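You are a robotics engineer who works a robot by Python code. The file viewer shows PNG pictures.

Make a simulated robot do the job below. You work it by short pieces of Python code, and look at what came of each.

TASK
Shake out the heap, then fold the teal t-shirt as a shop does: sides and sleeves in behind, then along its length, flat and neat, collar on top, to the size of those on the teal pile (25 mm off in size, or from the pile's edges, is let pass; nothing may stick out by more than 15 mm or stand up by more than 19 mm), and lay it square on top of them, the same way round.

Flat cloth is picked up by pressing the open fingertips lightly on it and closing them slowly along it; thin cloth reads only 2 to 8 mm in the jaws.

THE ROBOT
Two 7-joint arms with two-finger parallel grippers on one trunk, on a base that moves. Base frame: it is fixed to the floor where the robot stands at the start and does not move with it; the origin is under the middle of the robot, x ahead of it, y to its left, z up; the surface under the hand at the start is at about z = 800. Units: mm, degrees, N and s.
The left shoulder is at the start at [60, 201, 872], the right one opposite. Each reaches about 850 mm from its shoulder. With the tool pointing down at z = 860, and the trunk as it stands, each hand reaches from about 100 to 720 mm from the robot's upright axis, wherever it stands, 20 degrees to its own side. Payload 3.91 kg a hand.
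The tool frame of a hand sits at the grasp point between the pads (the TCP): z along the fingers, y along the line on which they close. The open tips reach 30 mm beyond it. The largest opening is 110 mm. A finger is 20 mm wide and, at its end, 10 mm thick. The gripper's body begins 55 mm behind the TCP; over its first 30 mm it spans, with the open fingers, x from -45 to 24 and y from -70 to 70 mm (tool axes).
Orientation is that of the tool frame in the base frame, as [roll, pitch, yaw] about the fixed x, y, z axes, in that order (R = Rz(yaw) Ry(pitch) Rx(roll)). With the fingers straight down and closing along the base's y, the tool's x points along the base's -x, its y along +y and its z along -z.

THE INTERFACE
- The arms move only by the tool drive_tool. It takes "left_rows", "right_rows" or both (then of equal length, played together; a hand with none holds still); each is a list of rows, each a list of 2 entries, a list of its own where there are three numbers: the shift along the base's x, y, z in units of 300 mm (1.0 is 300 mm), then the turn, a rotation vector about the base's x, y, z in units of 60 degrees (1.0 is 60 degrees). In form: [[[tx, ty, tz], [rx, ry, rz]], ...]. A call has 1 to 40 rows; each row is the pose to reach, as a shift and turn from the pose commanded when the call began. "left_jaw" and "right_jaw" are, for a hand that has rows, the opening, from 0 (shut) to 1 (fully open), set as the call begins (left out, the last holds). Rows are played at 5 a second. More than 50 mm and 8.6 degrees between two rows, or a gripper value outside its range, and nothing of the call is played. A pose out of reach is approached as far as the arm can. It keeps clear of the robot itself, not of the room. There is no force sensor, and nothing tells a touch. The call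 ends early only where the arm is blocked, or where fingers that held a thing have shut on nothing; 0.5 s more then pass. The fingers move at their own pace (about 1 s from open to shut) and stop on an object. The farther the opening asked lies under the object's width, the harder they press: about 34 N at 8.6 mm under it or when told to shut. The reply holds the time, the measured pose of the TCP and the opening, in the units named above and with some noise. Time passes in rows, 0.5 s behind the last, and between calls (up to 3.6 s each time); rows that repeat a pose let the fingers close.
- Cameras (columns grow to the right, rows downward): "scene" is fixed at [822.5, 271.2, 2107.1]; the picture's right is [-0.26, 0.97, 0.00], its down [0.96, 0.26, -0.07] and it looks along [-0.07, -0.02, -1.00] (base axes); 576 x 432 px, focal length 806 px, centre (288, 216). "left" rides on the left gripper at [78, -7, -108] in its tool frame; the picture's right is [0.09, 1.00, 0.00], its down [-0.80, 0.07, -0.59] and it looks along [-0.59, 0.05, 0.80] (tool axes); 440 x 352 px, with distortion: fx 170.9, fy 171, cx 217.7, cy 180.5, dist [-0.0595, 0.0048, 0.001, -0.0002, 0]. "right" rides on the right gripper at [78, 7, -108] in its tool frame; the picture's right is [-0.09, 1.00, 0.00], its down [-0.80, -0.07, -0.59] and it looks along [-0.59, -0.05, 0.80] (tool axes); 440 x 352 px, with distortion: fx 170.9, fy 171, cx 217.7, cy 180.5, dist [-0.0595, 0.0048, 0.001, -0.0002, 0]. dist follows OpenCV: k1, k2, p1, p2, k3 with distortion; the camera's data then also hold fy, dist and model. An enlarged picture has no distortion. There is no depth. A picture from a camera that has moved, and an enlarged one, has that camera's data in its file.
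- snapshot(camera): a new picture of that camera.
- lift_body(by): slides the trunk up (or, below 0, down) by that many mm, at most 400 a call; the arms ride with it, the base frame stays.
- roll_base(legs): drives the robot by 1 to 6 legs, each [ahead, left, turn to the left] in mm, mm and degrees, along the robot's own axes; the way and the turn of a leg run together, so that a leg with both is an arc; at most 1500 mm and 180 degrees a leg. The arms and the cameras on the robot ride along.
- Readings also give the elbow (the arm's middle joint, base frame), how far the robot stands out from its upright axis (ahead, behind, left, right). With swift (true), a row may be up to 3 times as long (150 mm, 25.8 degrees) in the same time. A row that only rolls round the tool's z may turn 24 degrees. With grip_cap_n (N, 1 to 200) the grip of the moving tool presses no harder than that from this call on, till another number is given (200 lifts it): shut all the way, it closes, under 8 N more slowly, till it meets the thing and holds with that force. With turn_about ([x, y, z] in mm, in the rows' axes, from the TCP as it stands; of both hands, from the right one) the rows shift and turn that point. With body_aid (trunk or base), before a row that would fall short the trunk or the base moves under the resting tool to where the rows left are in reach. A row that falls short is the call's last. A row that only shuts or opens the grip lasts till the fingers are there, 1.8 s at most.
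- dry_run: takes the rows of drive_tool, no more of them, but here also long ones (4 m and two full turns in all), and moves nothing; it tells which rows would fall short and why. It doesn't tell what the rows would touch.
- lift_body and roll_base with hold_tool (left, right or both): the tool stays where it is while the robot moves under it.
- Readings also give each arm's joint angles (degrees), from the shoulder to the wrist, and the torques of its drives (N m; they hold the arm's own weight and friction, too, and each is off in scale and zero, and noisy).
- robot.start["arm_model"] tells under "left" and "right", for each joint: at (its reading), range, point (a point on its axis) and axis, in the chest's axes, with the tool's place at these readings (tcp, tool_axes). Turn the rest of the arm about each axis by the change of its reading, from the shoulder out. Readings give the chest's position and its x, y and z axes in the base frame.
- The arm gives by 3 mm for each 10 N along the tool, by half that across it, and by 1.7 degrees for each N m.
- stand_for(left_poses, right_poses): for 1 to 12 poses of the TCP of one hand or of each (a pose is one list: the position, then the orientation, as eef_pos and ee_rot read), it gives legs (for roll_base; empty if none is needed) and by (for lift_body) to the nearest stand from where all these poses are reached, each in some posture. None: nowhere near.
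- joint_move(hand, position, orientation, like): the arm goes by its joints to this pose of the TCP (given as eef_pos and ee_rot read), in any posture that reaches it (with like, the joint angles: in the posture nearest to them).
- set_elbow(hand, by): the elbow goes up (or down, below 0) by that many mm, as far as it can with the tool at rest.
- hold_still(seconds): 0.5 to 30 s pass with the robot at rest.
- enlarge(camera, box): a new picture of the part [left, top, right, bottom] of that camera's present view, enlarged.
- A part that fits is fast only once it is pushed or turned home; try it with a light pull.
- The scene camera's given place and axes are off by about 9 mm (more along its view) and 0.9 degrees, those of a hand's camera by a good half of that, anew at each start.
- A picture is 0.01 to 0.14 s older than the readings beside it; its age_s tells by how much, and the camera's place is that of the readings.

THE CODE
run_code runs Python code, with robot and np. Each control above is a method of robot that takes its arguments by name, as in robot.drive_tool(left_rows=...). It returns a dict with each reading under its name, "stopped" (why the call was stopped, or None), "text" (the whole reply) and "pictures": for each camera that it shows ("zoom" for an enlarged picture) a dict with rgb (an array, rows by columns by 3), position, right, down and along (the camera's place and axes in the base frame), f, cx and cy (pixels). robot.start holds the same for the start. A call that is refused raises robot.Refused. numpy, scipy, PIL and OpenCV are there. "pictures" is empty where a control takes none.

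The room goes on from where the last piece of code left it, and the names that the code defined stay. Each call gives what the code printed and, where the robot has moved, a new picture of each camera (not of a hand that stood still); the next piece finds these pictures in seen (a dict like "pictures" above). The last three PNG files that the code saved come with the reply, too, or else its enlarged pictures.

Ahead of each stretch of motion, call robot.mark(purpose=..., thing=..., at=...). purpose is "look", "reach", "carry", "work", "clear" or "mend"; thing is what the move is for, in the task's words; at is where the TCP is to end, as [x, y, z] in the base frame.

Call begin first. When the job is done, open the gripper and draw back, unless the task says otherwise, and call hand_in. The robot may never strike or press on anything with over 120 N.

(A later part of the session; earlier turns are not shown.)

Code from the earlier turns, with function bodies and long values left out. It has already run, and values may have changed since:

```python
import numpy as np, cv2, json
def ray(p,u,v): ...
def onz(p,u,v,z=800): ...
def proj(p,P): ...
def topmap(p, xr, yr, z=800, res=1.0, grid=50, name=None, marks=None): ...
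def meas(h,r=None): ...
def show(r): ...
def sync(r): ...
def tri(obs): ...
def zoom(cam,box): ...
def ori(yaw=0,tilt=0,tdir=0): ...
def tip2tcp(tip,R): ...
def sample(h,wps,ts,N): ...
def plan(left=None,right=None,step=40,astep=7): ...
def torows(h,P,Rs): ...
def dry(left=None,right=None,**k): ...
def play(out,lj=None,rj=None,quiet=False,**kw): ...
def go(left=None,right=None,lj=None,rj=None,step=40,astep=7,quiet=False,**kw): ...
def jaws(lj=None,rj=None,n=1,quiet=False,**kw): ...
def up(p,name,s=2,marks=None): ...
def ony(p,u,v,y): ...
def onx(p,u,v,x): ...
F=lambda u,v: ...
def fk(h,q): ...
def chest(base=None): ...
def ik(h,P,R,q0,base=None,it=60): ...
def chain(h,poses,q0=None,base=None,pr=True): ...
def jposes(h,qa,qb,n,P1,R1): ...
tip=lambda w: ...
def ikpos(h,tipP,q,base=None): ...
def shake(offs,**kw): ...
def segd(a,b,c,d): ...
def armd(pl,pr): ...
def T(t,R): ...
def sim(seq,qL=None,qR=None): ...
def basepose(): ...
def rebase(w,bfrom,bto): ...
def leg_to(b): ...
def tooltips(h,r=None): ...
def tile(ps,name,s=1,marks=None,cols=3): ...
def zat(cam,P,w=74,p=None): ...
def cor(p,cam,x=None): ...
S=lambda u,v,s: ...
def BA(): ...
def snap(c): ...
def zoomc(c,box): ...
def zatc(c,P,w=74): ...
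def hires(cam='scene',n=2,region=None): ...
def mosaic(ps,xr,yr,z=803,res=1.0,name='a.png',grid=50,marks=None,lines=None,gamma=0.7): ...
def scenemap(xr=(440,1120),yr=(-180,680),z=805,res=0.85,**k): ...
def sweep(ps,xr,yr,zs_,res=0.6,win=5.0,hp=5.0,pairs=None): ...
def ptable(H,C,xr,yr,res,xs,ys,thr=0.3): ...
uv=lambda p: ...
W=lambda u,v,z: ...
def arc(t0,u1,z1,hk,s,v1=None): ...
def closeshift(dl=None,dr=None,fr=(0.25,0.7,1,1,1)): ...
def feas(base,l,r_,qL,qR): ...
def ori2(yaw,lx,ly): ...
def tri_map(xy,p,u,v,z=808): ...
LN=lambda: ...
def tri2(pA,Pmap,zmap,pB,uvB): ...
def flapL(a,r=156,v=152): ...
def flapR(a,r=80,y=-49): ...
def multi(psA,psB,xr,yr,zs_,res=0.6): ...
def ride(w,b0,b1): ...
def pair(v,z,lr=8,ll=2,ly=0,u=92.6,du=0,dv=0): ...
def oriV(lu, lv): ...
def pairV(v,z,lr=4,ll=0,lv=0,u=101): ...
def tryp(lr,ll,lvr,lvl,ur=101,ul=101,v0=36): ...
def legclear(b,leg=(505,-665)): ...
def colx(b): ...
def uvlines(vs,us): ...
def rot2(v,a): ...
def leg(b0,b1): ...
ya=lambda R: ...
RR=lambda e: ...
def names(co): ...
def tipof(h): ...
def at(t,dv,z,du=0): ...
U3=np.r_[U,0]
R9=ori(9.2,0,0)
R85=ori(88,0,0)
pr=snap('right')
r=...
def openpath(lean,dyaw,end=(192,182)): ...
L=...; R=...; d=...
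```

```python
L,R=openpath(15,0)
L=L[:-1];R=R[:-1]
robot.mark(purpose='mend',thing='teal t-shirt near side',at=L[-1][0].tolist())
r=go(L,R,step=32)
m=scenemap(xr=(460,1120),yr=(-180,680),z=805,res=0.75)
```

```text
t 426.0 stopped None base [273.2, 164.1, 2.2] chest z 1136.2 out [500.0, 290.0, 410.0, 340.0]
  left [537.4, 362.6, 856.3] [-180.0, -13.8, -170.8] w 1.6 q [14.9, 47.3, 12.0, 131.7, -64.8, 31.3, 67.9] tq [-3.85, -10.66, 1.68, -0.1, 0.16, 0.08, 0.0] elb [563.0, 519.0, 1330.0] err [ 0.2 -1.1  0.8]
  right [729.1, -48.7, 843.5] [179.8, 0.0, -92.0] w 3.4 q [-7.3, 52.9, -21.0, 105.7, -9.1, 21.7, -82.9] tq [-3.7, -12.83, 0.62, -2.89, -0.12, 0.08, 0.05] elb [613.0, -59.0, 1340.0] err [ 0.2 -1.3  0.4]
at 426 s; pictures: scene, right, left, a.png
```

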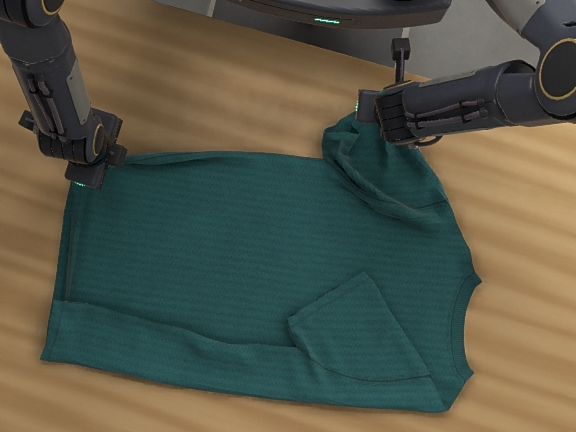

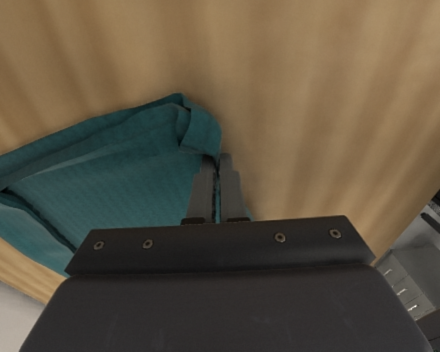

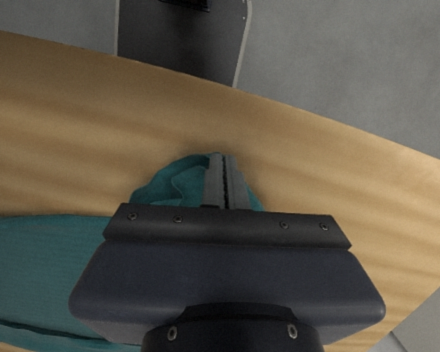

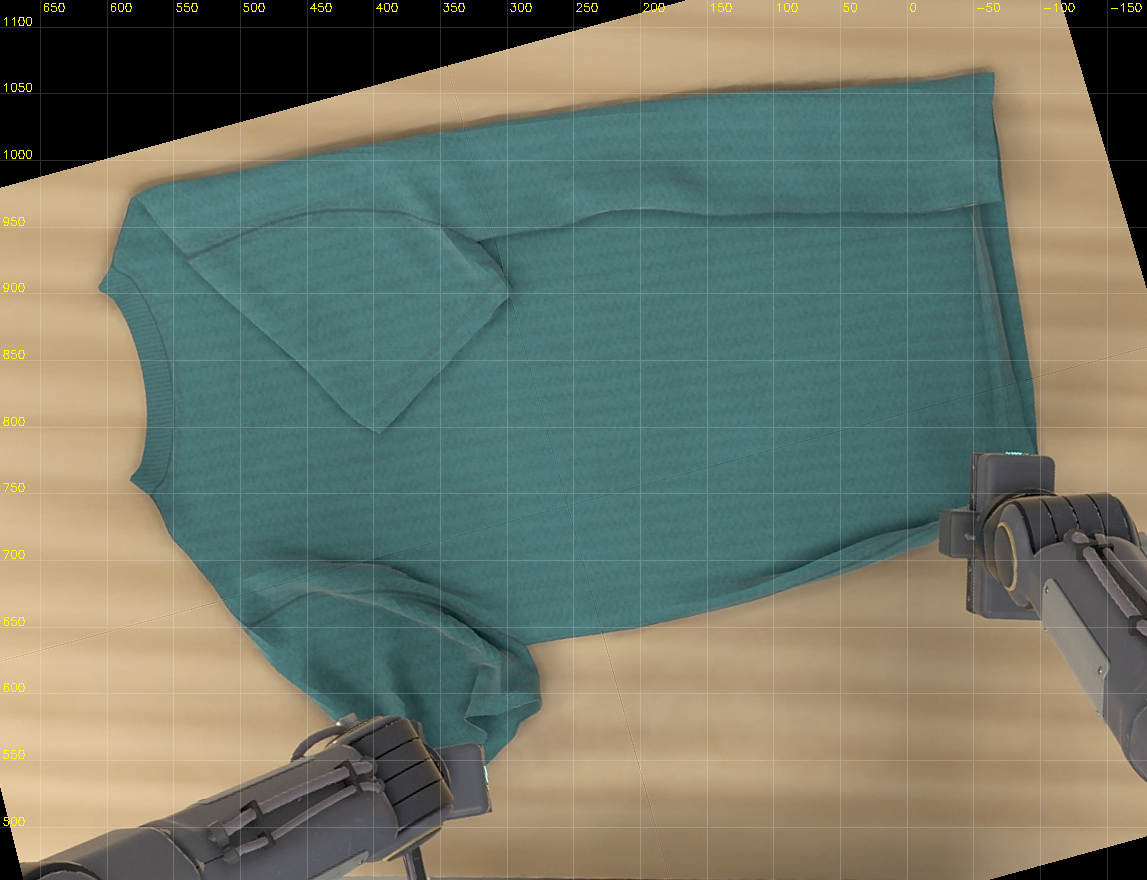

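```python
z2=zatc('scene',np.array([620,370,810]),w=190); up(z2,'z2.png',1.5)
pr=snap('right'); up(pr,'r.png',2)
pl=snap('left'); up(pl,'l.png',2)
```

```text
at 426 s; pictures: z2.png, r.png, l.png
```

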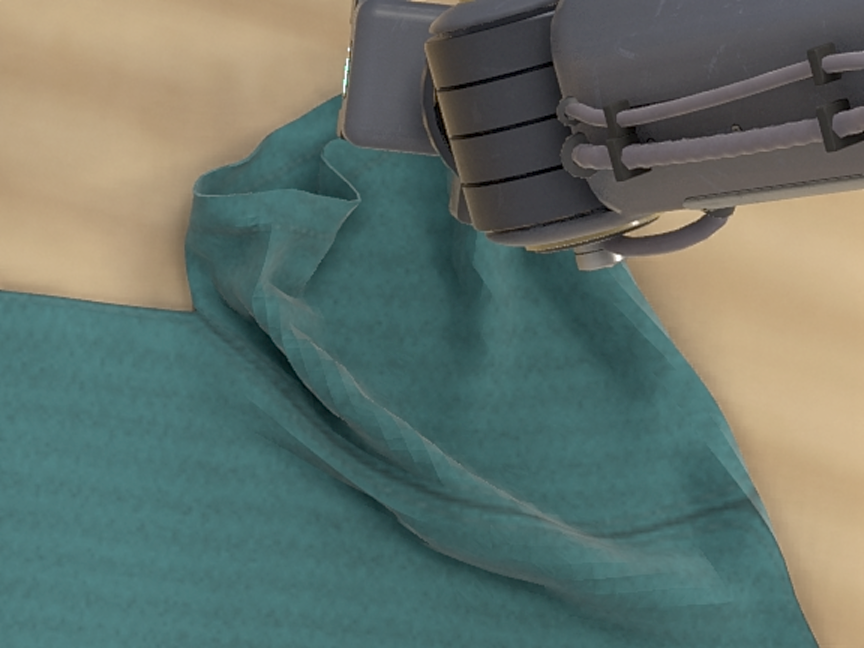

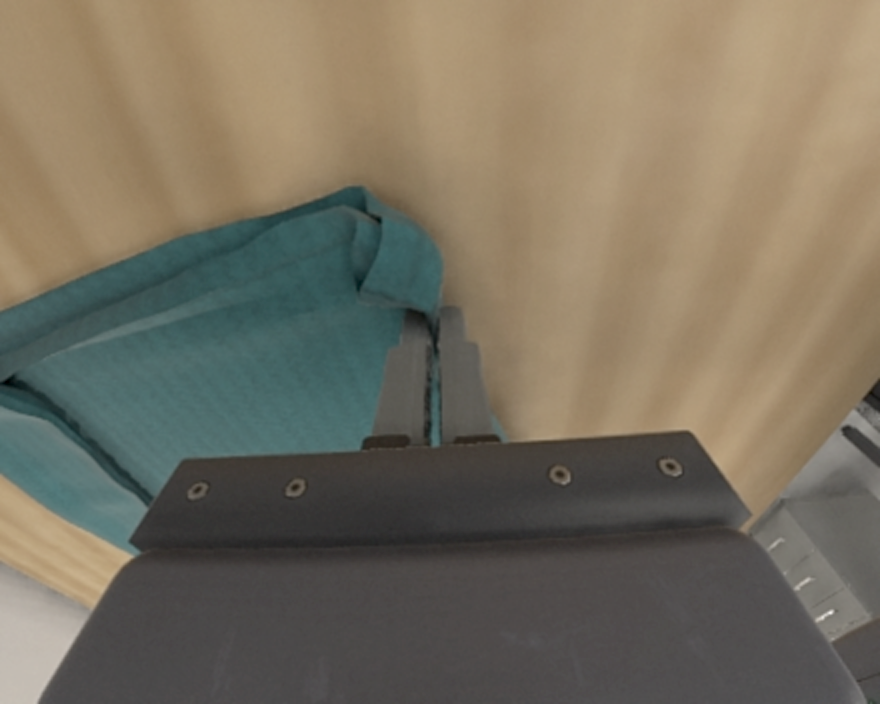

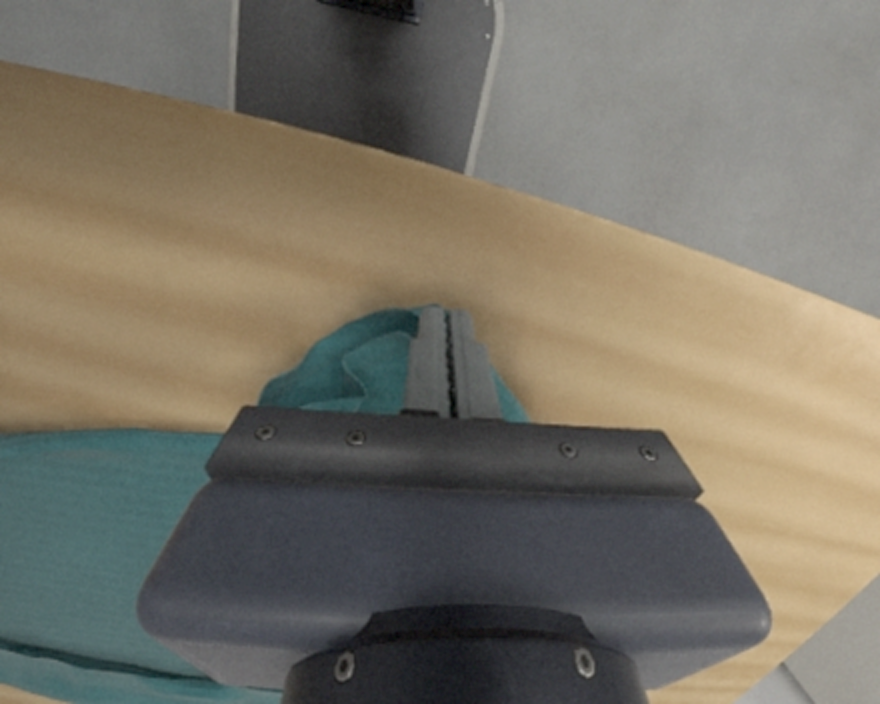

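```python
RLn=ori(9.2,15,189.2)
L=[T(W(-344,176,812),RLn),T(W(-347,174,805),RLn)]
R=[T(W(-205,620,808),R85),T(W(-206,620,804),R85)]
dry(L,R)
robot.mark(purpose='mend',thing='teal t-shirt near side',at=L[-1][0].tolist())
r=go(L,R,step=15,quiet=True)
robot.mark(purpose='clear',thing='teal t-shirt near side',at=T(W(-300,180,900),R9)[0].tolist())
L=[T(W(-347,174,805),RLn),T(W(-347,174,805),RLn),T(W(-348,174,806),RLn),T(W(-352,173,812),RLn),T(W(-352,172,830),RLn),T(W(-348,172,855),RLn),T(W(-335,175,880),RLn),T(W(-300,180,900),ori(9.2,8,189.2)),T(W(-255,183,905),R9)]
R=[T(W(-205,620,804),R85),T(W(-203,622,804.5),R85),T(W(-200,628,805),R85),T(W(-215,642,805),R85),T(W(-240,652,805),R85),T(W(-265,658,805),R85),T(W(-288,662,806),R85),T(W(-298,662,830),R85),T(W(-285,660,870),R85)]
d=dry(L,R,step=22)
if 'every row' in d['text']:
    r=go(L,R,lj=0.5,rj=0.42,step=22)
    m=scenemap(xr=(460,1120),yr=(-180,680),z=805,res=0.75)
```

```text
1 rows: every row is in reach
10 rows: every row is in reach
t 429.6 stopped None base [273.2, 164.1, 2.2] chest z 1135.9 out [430.0, 290.0, 420.0, 390.0]
  left [610.9, 375.0, 935.6] [179.9, 0.0, -170.8] w 54.7 q [16.4, 31.5, 21.1, 129.1, -58.2, 37.3, 61.1] tq [-3.6, -10.73, 2.01, -1.81, -0.02, -0.04, 0.01] elb [492.0, 523.0, 1390.0] err [ 0.9 -1.1  0.6]
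  right [657.3, -101.2, 900.3] [179.8, 0.1, -91.9] w 46.2 q [-5.4, 36.3, -25.7, 121.1, -12.6, 20.6, -89.4] tq [-2.93, -9.55, 1.06, -2.65, -0.09, -0.1, 0.07] elb [547.0, -100.0, 1398.0] err [ 0.6 -1.6  0.3]
at 430 s; pictures: scene, right, left, a.png
```

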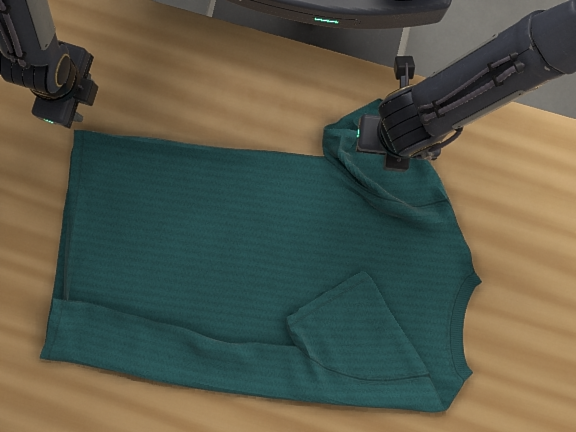

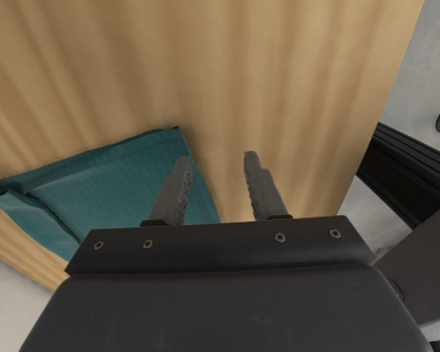

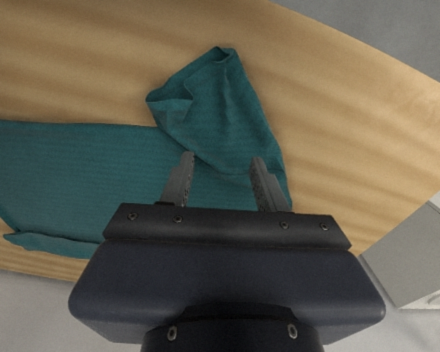

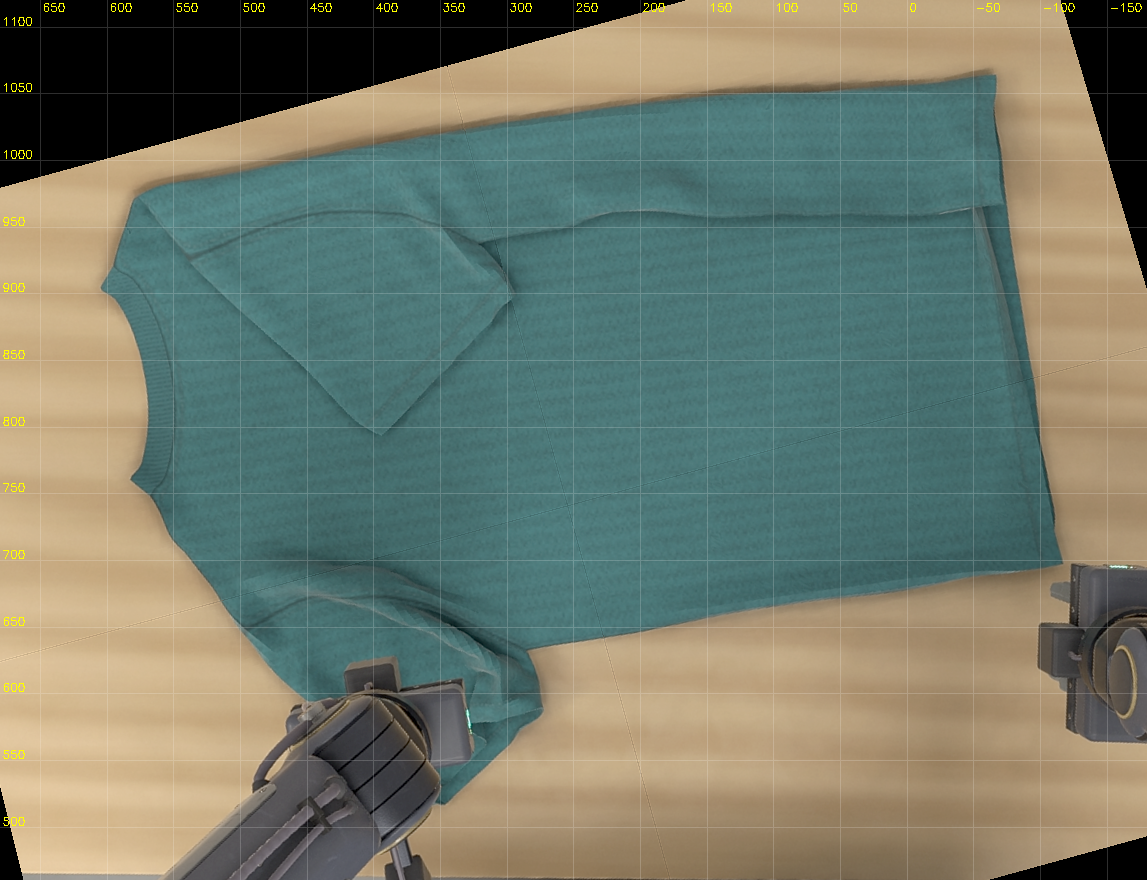

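```python
yw=8.4; O=np.array([832.5,592.5])
U=np.array([np.cos(np.radians(yw)),np.sin(np.radians(yw))]); V=np.array([U[1],-U[0]]); U3=np.r_[U,0]; V3=np.r_[V,0]
R9=ori(yw,0,0)
def uvmap(name='a.png',ur=(-380,200),vr=(-30,720),res=0.7,z=806,ps=None,vl=(-128,0,128),step=50):
    # top view in the strip's own axes: columns = v, rows = u (far side up)
    import cv2
    from PIL import Image,ImageDraw
    if ps is None: ps=hires('scene',2)
    us=np.arange(ur[1],ur[0],-res); vs=np.arange(vr[0],vr[1],res)
    UU,VV=np.meshgrid(us,vs,indexing='ij')
    P=np.stack([O[0]+UU*U[0]+VV*V[0],O[1]+UU*U[1]+VV*V[1],np.full_like(UU,z)],-1)
    out=np.zeros(UU.shape+(3,),np.uint8)
    for p in ps:
        q=proj(p,P.reshape(-1,3)); q=np.asarray(q)
        if q.shape[0]==2 and q.ndim==2 and q.shape[1]!=2: q=q.T
        mx=q[:,0].reshape(UU.shape).astype(np.float32); my=q[:,1].reshape(UU.shape).astype(np.float32)
        h,w=p['rgb'].shape[:2]
        ok=(mx>=0)&(my>=0)&(mx<=w-1)&(my<=h-1)
        im=cv2.remap(np.asarray(p['rgb']).astype(np.uint8),mx,my,cv2.INTER_LINEAR)
        out[ok]=im[ok]
    raw=out.copy()
    im=Image.fromarray((255*(out/255.)**0.7).astype(np.uint8)); d=ImageDraw.Draw(im,'RGBA')
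    for u_ in range(int(np.ceil(ur[0]/step))*step,ur[1],step):
        y=(ur[1]-u_)/res; d.line([(0,y),(im.size[0],y)],fill=(255,255,255,45)); d.text((2,y),str(u_),fill=(255,255,0))
    for v_ in range(int(np.ceil(vr[0]/step))*step,vr[1],step):
        xx=(v_-vr[0])/res; d.line([(xx,0),(xx,im.size[1])],fill=(255,255,255,45)); d.text((xx+2,2),str(v_),fill=(255,255,0))
    for u_ in vl:
        y=(ur[1]-u_)/res; d.line([(0,y),(im.size[0],y)],fill=(255,0,0,110))
    im.save(name)
    return raw,us,vs
ps=hires('scene',2); print(type(ps),len(ps), np.asarray(proj(ps[0],np.array([[800,300,800.],[810,300,800],[820,300,800]]))).shape)
raw,us,vs=uvmap(ps=ps)
z1=zatc('scene',W(40,660,808),w=110); up(z1,'z1.png',1.5)
```

```text
<class 'list'> 4 (3, 2)
at 430 s; pictures: a.png, z1.png
```

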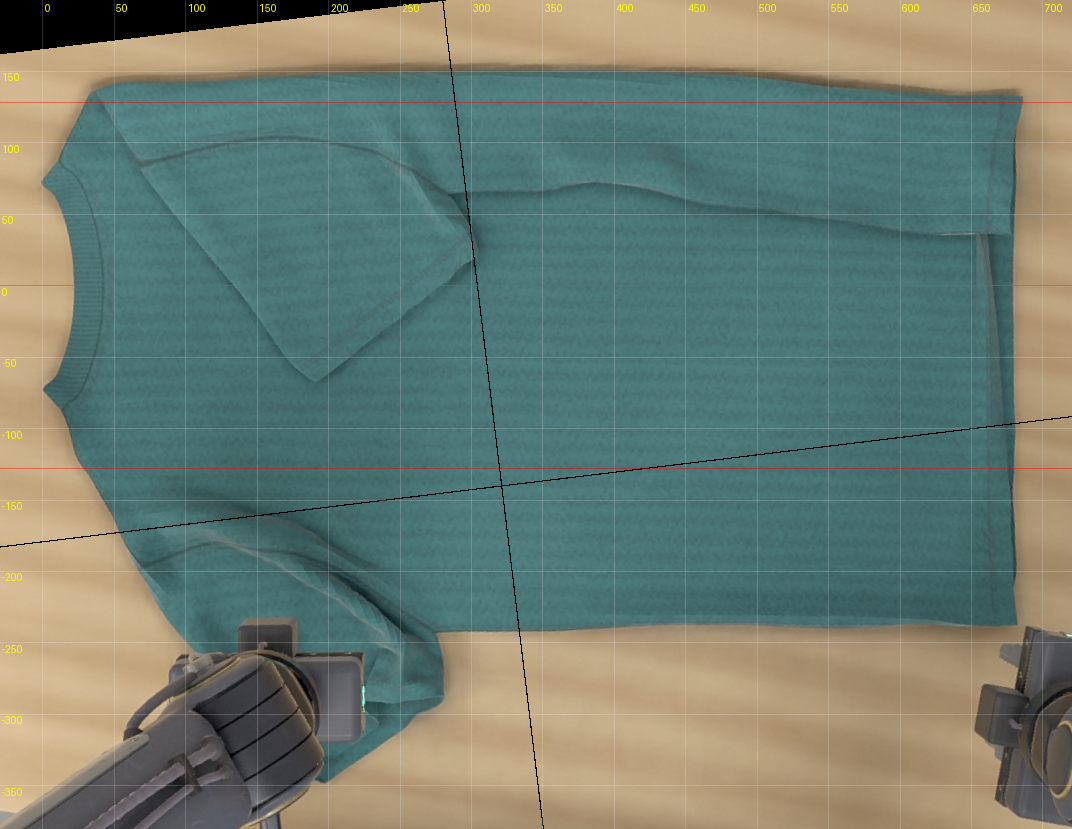

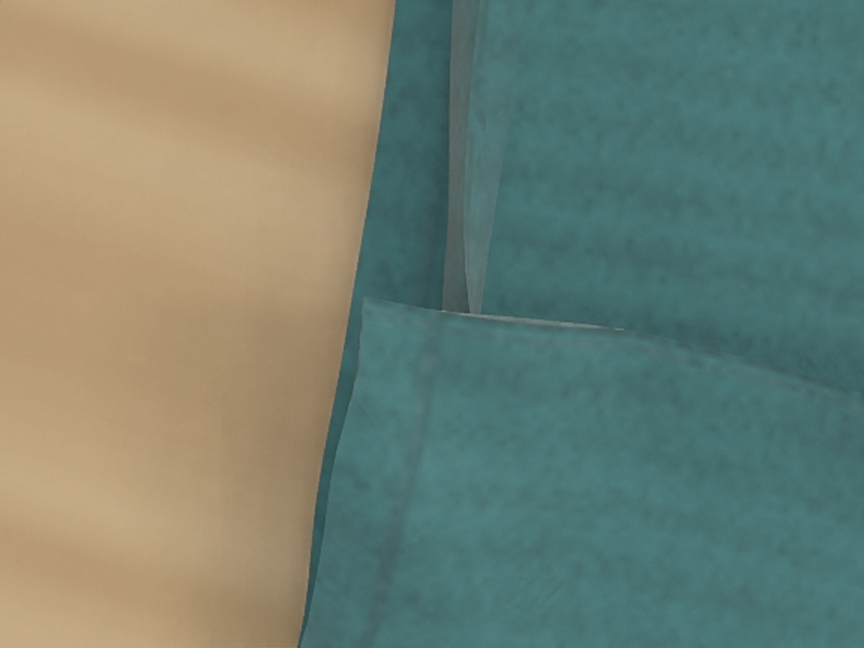

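```python
R95=ori(92,0,0)
R=[T(W(-40,625,850),R95),T(W(-4,622,822),R95),T(W(-3,630,806),R95),T(W(-2,660,805.5),R95),T(W(-2,690,805.5),R95),T(W(6,700,825),R95),T(W(30,672,850),R95)]
L=[T(W(-200,186,900),R9),T(W(-150,188,895),R9),T(W(-110,191,885),R9),T(W(-80,193,875),R9),T(W(-62,194,865),R9),T(W(-54,195,855),R9),T(W(-52,195,845),R9)]
d=dry(L,R,step=28)
d2=dry(None,[T(W(42,662,806),R95)])
if 'every row' in d['text']:
    robot.mark(purpose='mend',thing='teal t-shirt hem',at=R[-1][0].tolist())
    r=go(L,R,lj=0.46,rj=0.35,step=28)
    pr=snap('right'); up(pr,'r.png',2)
    pl=snap('left'); up(pl,'l.png',2)
```

```text
17 rows: every row is in reach
9 rows: every row is in reach
t 434.4 stopped None base [273.2, 164.1, 2.2] chest z 1135.4 out [730.0, 290.0, 410.0, 370.0]
  left [810.3, 391.5, 876.1] [179.9, 0.1, -171.7] w 50.7 q [15.8, 57.8, 21.1, 84.5, -52.0, 51.2, 39.5] tq [-5.35, -16.42, 3.75, -2.83, 0.07, 0.0, -0.07] elb [599.0, 516.0, 1278.0] err [ 0.8 -0.5  1.1]
  right [960.5, -68.9, 879.7] [180.0, 0.3, -87.8] w 38.2 q [2.9, 74.9, -13.5, 37.3, -7.2, 66.1, -93.4] tq [-6.69, -19.79, 0.74, -6.46, -0.11, -0.04, 0.11] elb [672.0, -65.0, 1213.0] err [ 0.2 -1.  -0.3]
at 434 s; pictures: scene, right, left, r.png, l.png
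```

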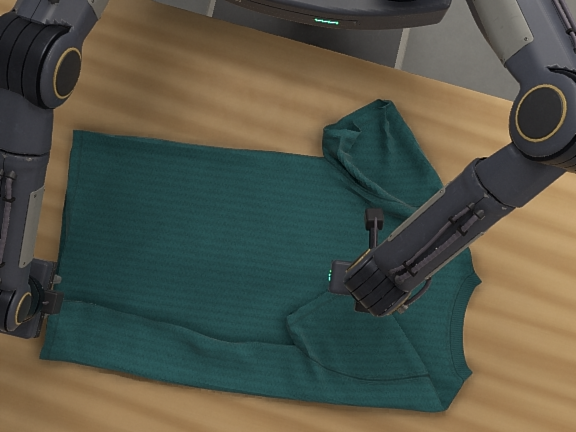

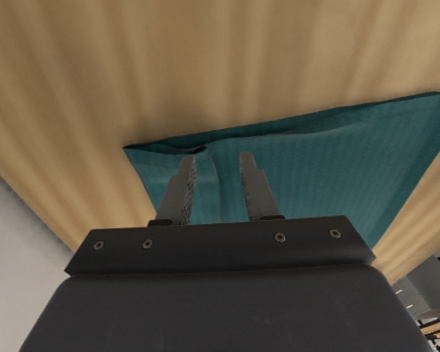

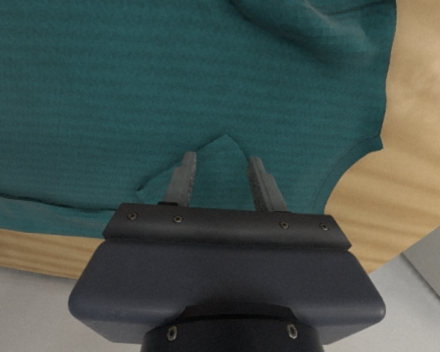

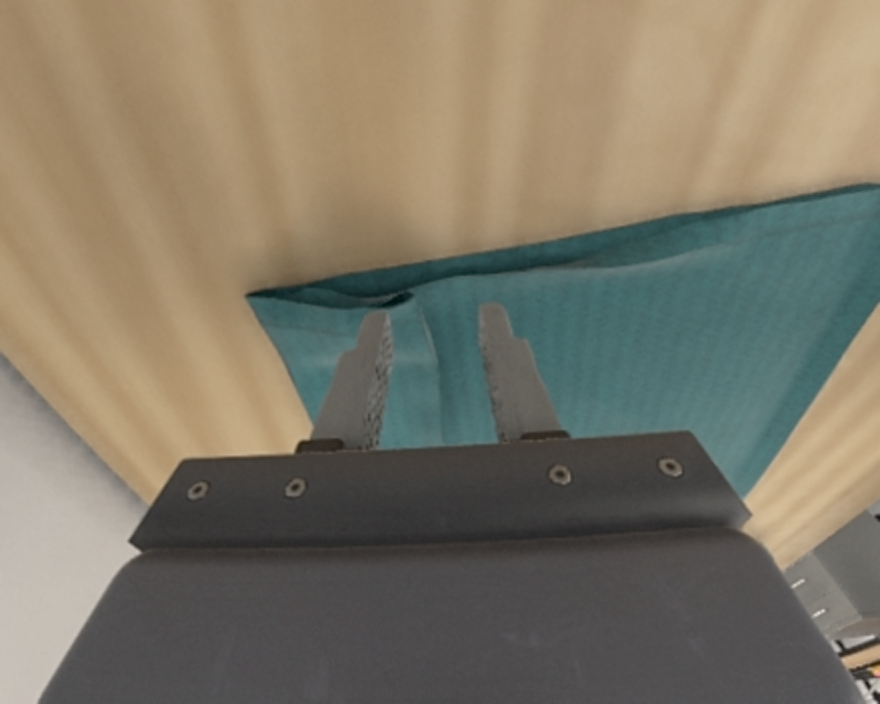

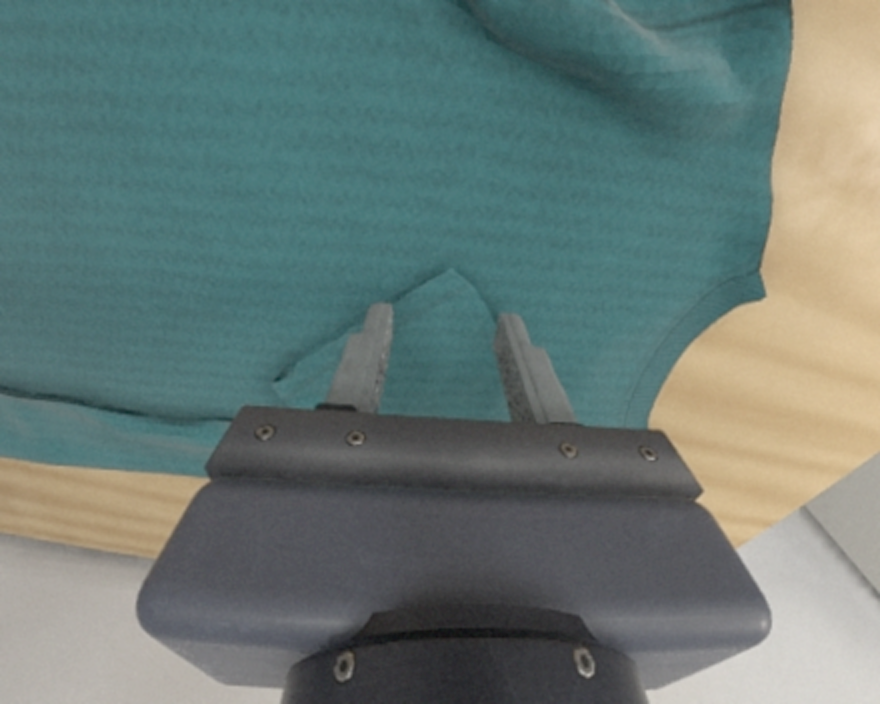

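```python
zr=zatc('right',W(50,670,808),w=110); up(zr,'r.png',2)
sc=zatc('scene',W(40,660,808),w=110); up(sc,'z1.png',1.5)
o=sweep([sc,zr],(880,1060),(-100,20),np.arange(798,835,1.0),res=0.5)
ptable(o[0],o[1],(880,1060),(-100,20),0.5,np.arange(1040,885,-10),np.arange(10,-95,-10))
```

```text
x\y     10     0   -10   -20   -30   -40   -50   -60   -70   -80   -90
1040     .     .     .     .     .     .     .     .     .   798     .
1030     .     .     .     .   805   834   800   834   826   820     .
1020     .   801   813   824   833   834   800   801   800   819     .
1010     .     .     .     .     .     .   802     .   833   817   817
1000     .     .     .     .     .     .   803   819   834   816   815
 990     .     .   799   820     .     .   805     .   812   816     .
 980     .     .     .   830   819     .   806   804   822   815   827
 970     .   798     .   825   833   834     .     .   809   815   826
 960     .   798   798   810   831   832     .     .     .   817   815
 950     .     .     .     .     .     .     .   798     .   817   808
 940     .     .   811     .     .     .     .     .   817   817   807
 930     .     .   807   813     .     .   820     .     .   817     .
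 920     .     .     .     .     .     .     .     .     .     .     .
 910     .     .     .     .     .     .     .     .     .     .     .
 900     .     .     .     .     .     .     .     .     .     .     .
 890     .     .     .     .     .     .     .     .     .     .     .
at 434 s; pictures: r.png, z1.png
```

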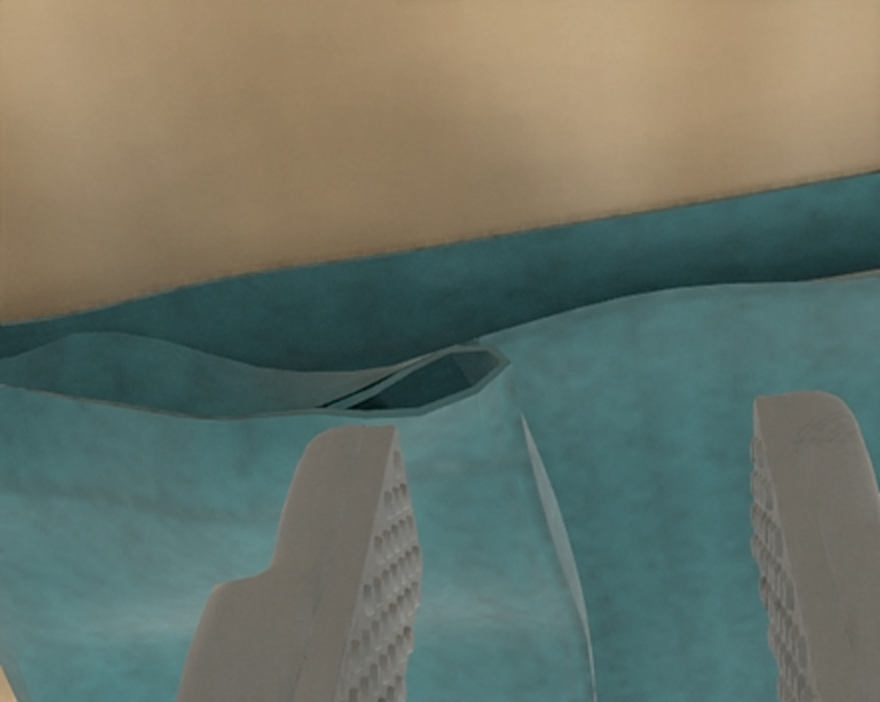

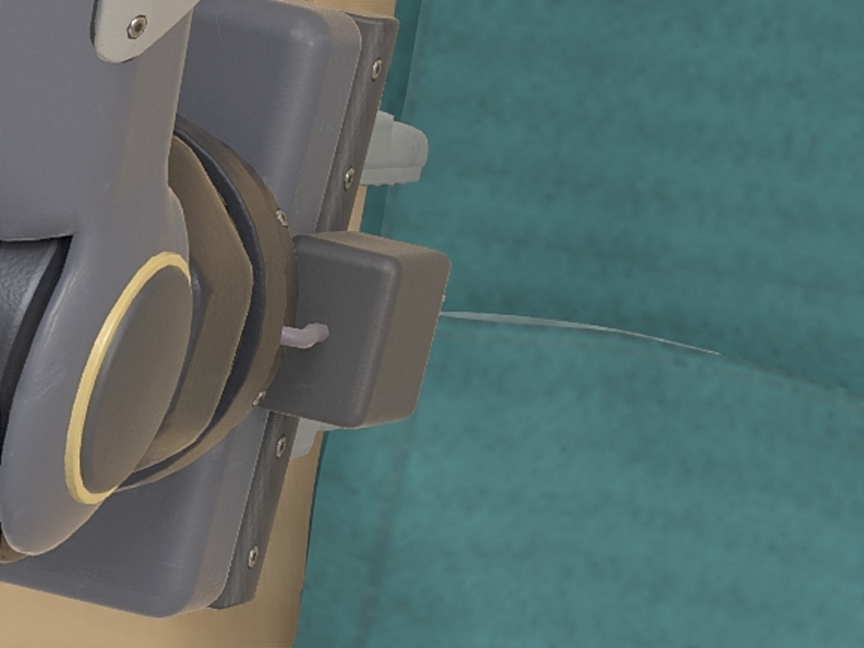

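```python
L=[T(W(-52,196,825),R9),T(W(-52,196,806),R9)]
R=[T(W(40,632,830),R95),T(W(40,628,807.3),R95)]
robot.mark(purpose='reach',thing='teal t-shirt far side',at=L[-1][0].tolist())
r=go(L,R,lj=0.46,rj=0.42,step=20,quiet=True)
r=closeshift(np.zeros(3),10*U3)
robot.mark(purpose='mend',thing='teal t-shirt far side',at=T(W(-40,190,860),R9)[0].tolist())
r=go([T(W(-45,192,850),R9)],[T(W(56,630,835),R95)],step=20)
pr=snap('right'); up(pr,'r.png',2)
pl=snap('left'); up(pl,'l.png',2)
raw,us,vs=uvmap()
```

```text
t 437.5 stopped None base [273.2, 164.1, 2.2] chest z 1136.0 out [750.0, 290.0, 410.0, 320.0]
  left [809.7, 390.4, 836.9] [179.9, 0.1, -171.7] w 3.9 q [16.3, 62.6, 19.5, 83.1, -54.9, 47.7, 41.2] tq [-5.4, -16.92, 4.0, -2.78, 0.17, 0.11, -0.06] elb [612.0, 514.0, 1253.0] err [ 0.  -0.6  0.9]
  right [974.1, -22.6, 837.2] [179.8, 0.2, -87.8] w 2.1 q [1.5, 85.3, -13.0, 25.6, -7.3, 68.5, -89.8] tq [-6.78, -20.05, 0.74, -6.58, -0.03, -0.02, 0.1] elb [682.0, -36.0, 1159.0] err [ 0.4 -1.1 -0.1]
t 438.5 stopped None base [273.2, 164.1, 2.2] chest z 1135.9 out [750.0, 290.0, 420.0, 320.0]
  left [815.7, 395.3, 881.6] [179.9, 0.1, -171.7] w 3.9 q [16.1, 57.7, 21.6, 83.3, -51.4, 52.2, 38.4] tq [-5.63, -16.03, 3.74, -3.13, 0.1, 0.12, -0.06] elb [598.0, 518.1, 1279.0] err [-0.3 -0.7  1.6]
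  right [980.4, -23.6, 865.6] [179.8, 0.2, -87.8] w 2.1 q [1.0, 83.9, -12.9, 23.2, -7.3, 72.4, -90.0] tq [-7.11, -19.95, 0.7, -7.12, -0.11, 0.05, 0.12] elb [681.0, -36.0, 1168.0] err [ 0.5 -1.   0.6]
at 439 s; pictures: scene, right, left, r.png, l.png, a.png
```

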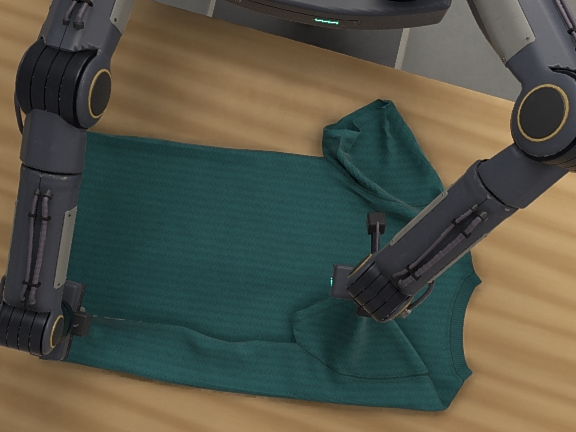

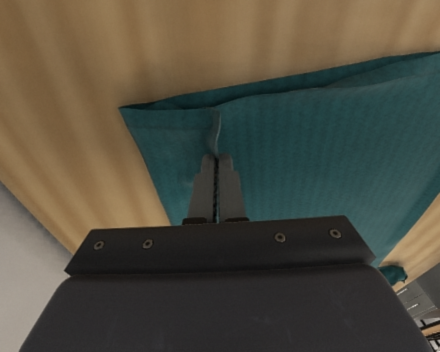

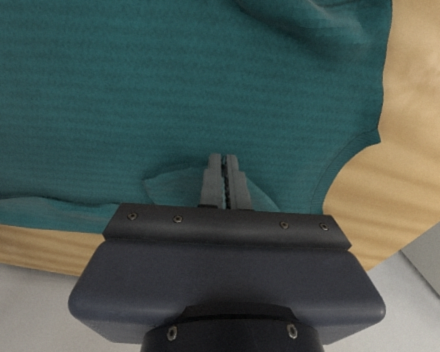

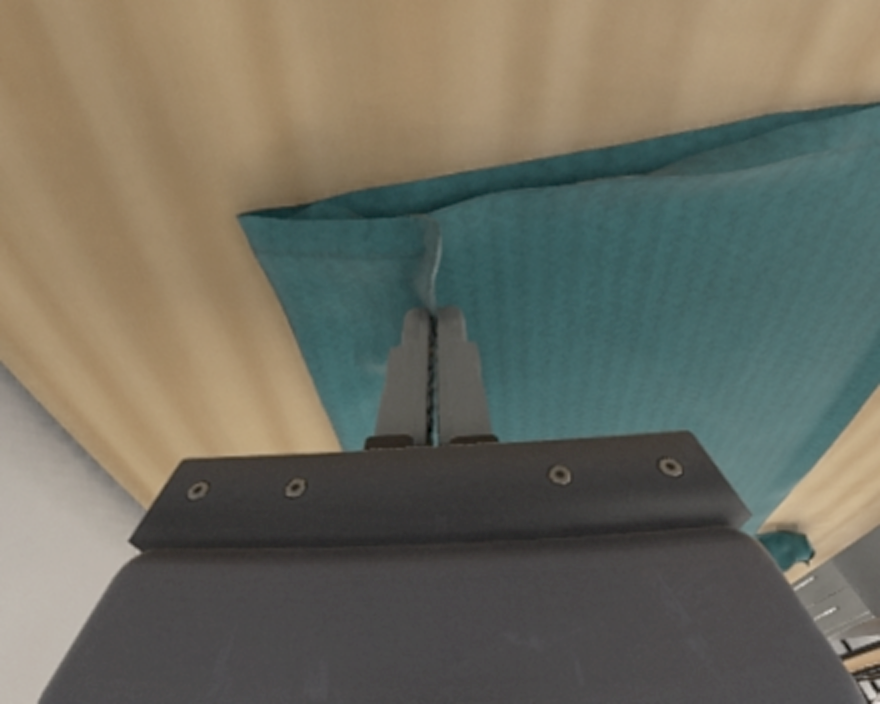

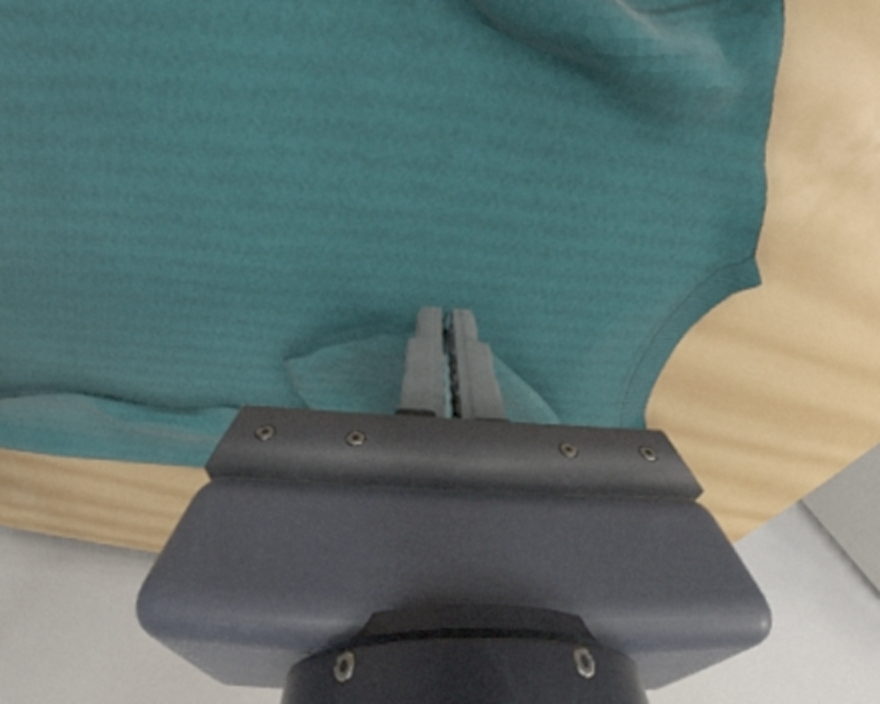

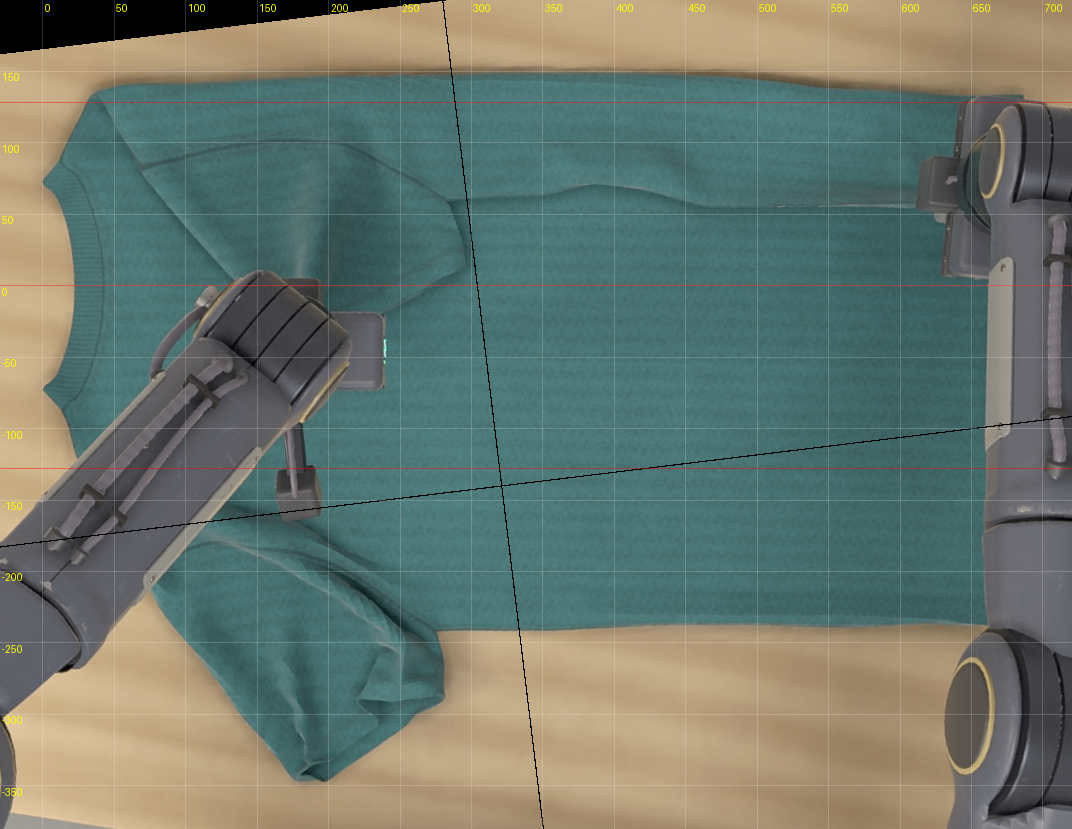

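```python
def farL(a,r=205,v=179): return T(W(128-r*np.cos(np.radians(a)),v,808+r*np.sin(np.radians(a))),R9)
def farR(a,r=78,v=633): return T(W(128-r*np.cos(np.radians(a)),v,808+r*np.sin(np.radians(a))),R95)
L=[farL(25,190,188),farL(38,197,183),farL(50,203,180),farL(40),farL(28),farL(16),farL(7)]
R=[farR(30,77,631),farR(42,77,632),farR(52),farR(42),farR(30),farR(20),farR(12)]
d=dry(L,R,step=28)
if 'every row' in d['text']:
    robot.mark(purpose='work',thing='teal t-shirt far side',at=L[-1][0].tolist())
    r=go(L,R,step=28)
    raw,us,vs=uvmap()
```

```text
10 rows: right hand would fall short: row 4, 5 (row 4: joint 4 at its end (1 is at the shoulder); short by 10.0 mm and 0.0 degrees; another posture of the arm reaches the last pose; with body_aid the robot looks for a place from which the rows are in reach)
at 439 s; pictures: scene
```

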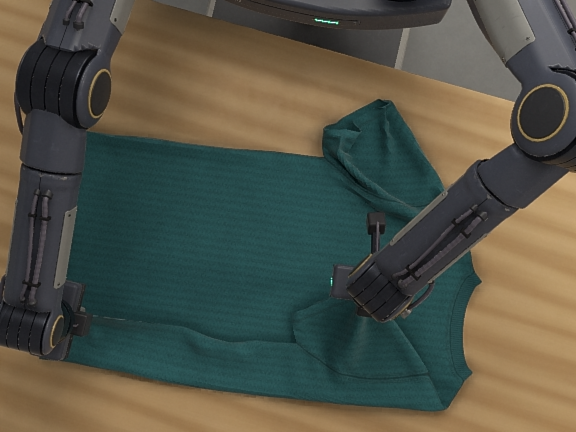

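```python
def farR(a,r=78,v=633,k=0.3): return T(W(128-r*np.cos(np.radians(a)),v,808+r*np.sin(np.radians(a))),ori(92,k*max(a-15,0),yw))
R=[farR(30,77,631),farR(42,77,632),farR(52),farR(42),farR(30),farR(20),farR(12)]
d=dry(L,R,step=28)
if 'every row' in d['text']:
    robot.mark(purpose='work',thing='teal t-shirt far side',at=L[-1][0].tolist())
    r=go(L,R,step=28)
    raw,us,vs=uvmap()
```

```text
10 rows: every row is in reach
t 441.1 stopped None base [273.2, 164.1, 2.2] chest z 1136.3 out [750.0, 290.0, 420.0, 330.0]
  left [783.7, 403.2, 864.1] [179.9, 0.1, -171.7] w 3.9 q [17.8, 56.0, 19.5, 90.7, -54.1, 46.6, 41.5] tq [-5.24, -15.38, 3.36, -3.15, 0.1, 0.08, -0.09] elb [590.0, 526.0, 1285.0] err [-0.3 -1.2  1.1]
  right [976.6, -27.5, 853.8] [-179.9, 0.4, -87.9] w 2.1 q [1.5, 83.4, -12.5, 26.3, -7.6, 69.4, -90.1] tq [-6.94, -20.36, 0.87, -6.24, -0.09, -0.14, 0.11] elb [681.0, -40.0, 1170.0] err [ 0.5 -1.3 -0.4]
at 441 s; pictures: scene, right, left, a.png
```

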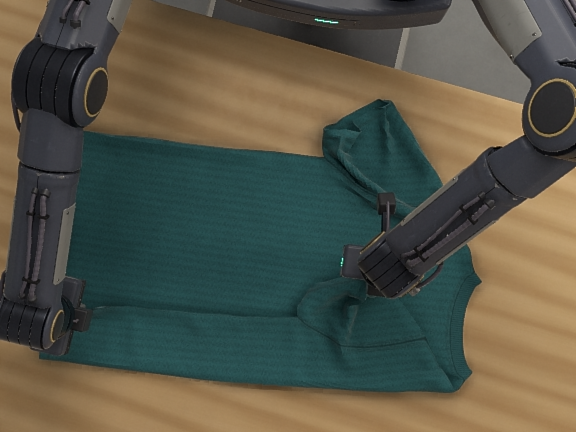

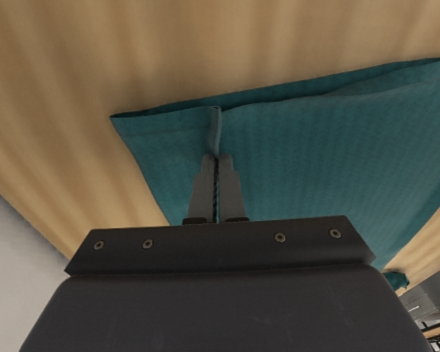

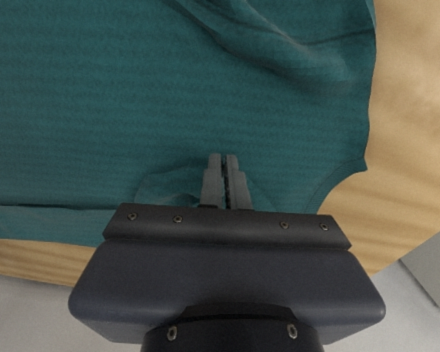

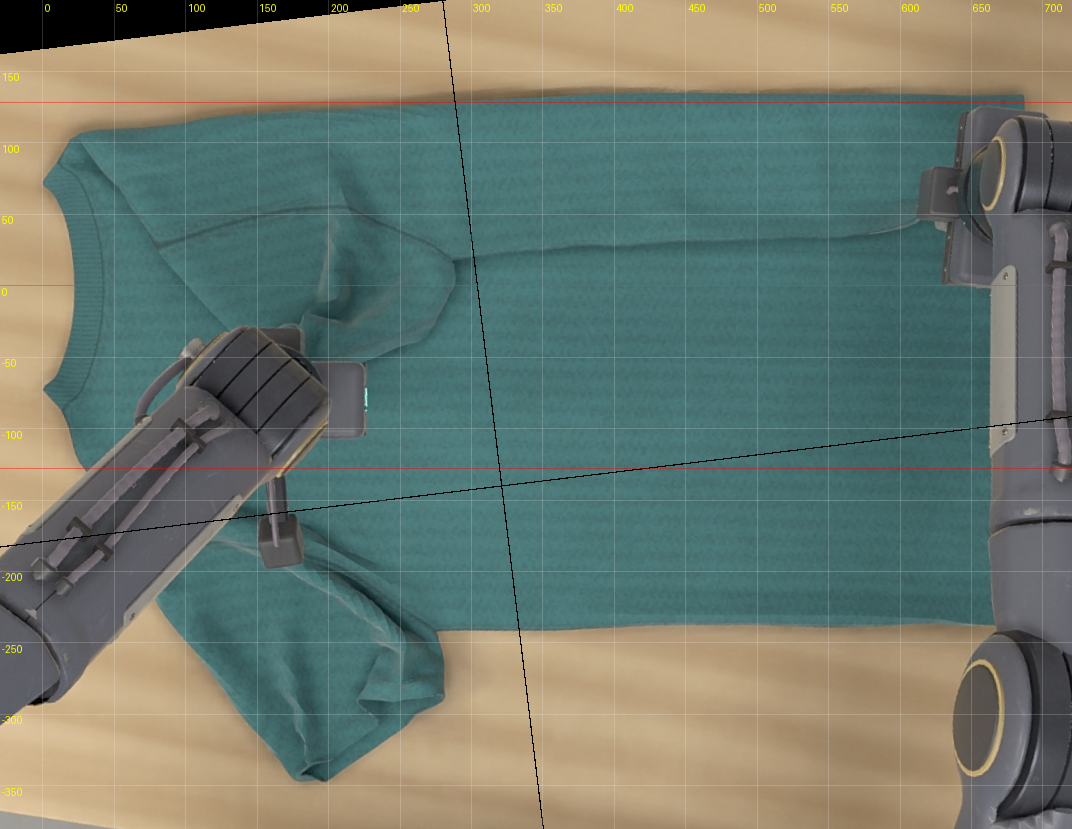

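```python
def farL(a,r,v): return T(W(128-r*np.cos(np.radians(a)),v,808+r*np.sin(np.radians(a))),R9)
L=[farL(25,190,172),farL(50,183,166),farL(75,178,163),farL(98,175,162),farL(115,172,162),farL(100,174,162),farL(78,177,163),farL(55,180,163),farL(35,182,163),farL(20,183,163),farL(9,184,163)]
R=[farR(25),farR(40,77),farR(55,76),farR(65,76),farR(68,76),farR(65,77),farR(58,79),farR(46,82),farR(32,84),farR(20,86),farR(12,86)]
d=dry(L,R,step=34)
if 'every row' in d['text']:
    robot.mark(purpose='mend',thing='teal t-shirt far side',at=L[-1][0].tolist())
    r=go(L,R,step=34)
    raw,us,vs=uvmap()
```

```text
20 rows: left hand would fall short: row 8, 9, 10, 11, 12 (row 8: joint 4 at its end (1 is at the shoulder); short by 13.0 mm and 0.0 degrees; another posture of the arm reaches the last pose; with body_aid the robot looks for a place from which the rows are in reach)
at 441 s; pictures: scene
```

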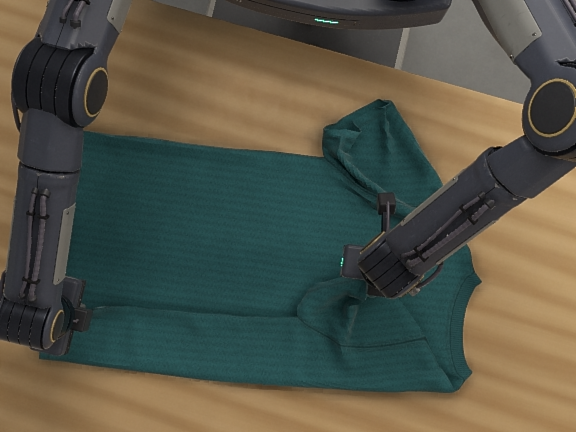

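```python
def farL(a,r,v): return T(W(128-r*np.cos(np.radians(a)),v,808+r*np.sin(np.radians(a))),ori(yw,max(a-30,0)*0.36,yw+10))
L=[farL(25,190,172),farL(50,183,166),farL(75,178,163),farL(98,175,162),farL(115,172,162),farL(100,174,162),farL(78,177,163),farL(55,180,163),farL(35,182,163),farL(20,183,163),farL(9,184,163)]
d=dry(L,R,step=34)
if 'every row' in d['text']:
    robot.mark(purpose='mend',thing='teal t-shirt far side',at=L[-1][0].tolist())
    r=go(L,R,step=34)
    raw,us,vs=uvmap()
```

```text
20 rows: every row is in reach
t 445.8 stopped None base [273.2, 164.1, 2.2] chest z 1136.0 out [740.0, 290.0, 430.0, 330.0]
  left [803.2, 422.6, 867.7] [179.7, 0.1, -171.7] w 3.7 q [19.5, 57.0, 20.6, 85.5, -52.7, 49.6, 36.8] tq [-5.34, -16.25, 4.01, -3.24, 0.09, 0.11, -0.08] elb [590.0, 533.0, 1277.0] err [ 0.  -0.8  0.9]
  right [968.8, -28.3, 856.0] [179.8, 0.1, -88.0] w 2.1 q [0.3, 81.2, -15.1, 31.2, -5.4, 67.2, -90.2] tq [-6.6, -19.68, 0.52, -6.47, -0.06, 0.12, 0.03] elb [679.0, -38.0, 1184.0] err [ 0.4 -1.   0.1]
at 446 s; pictures: scene, right, left, a.png
```

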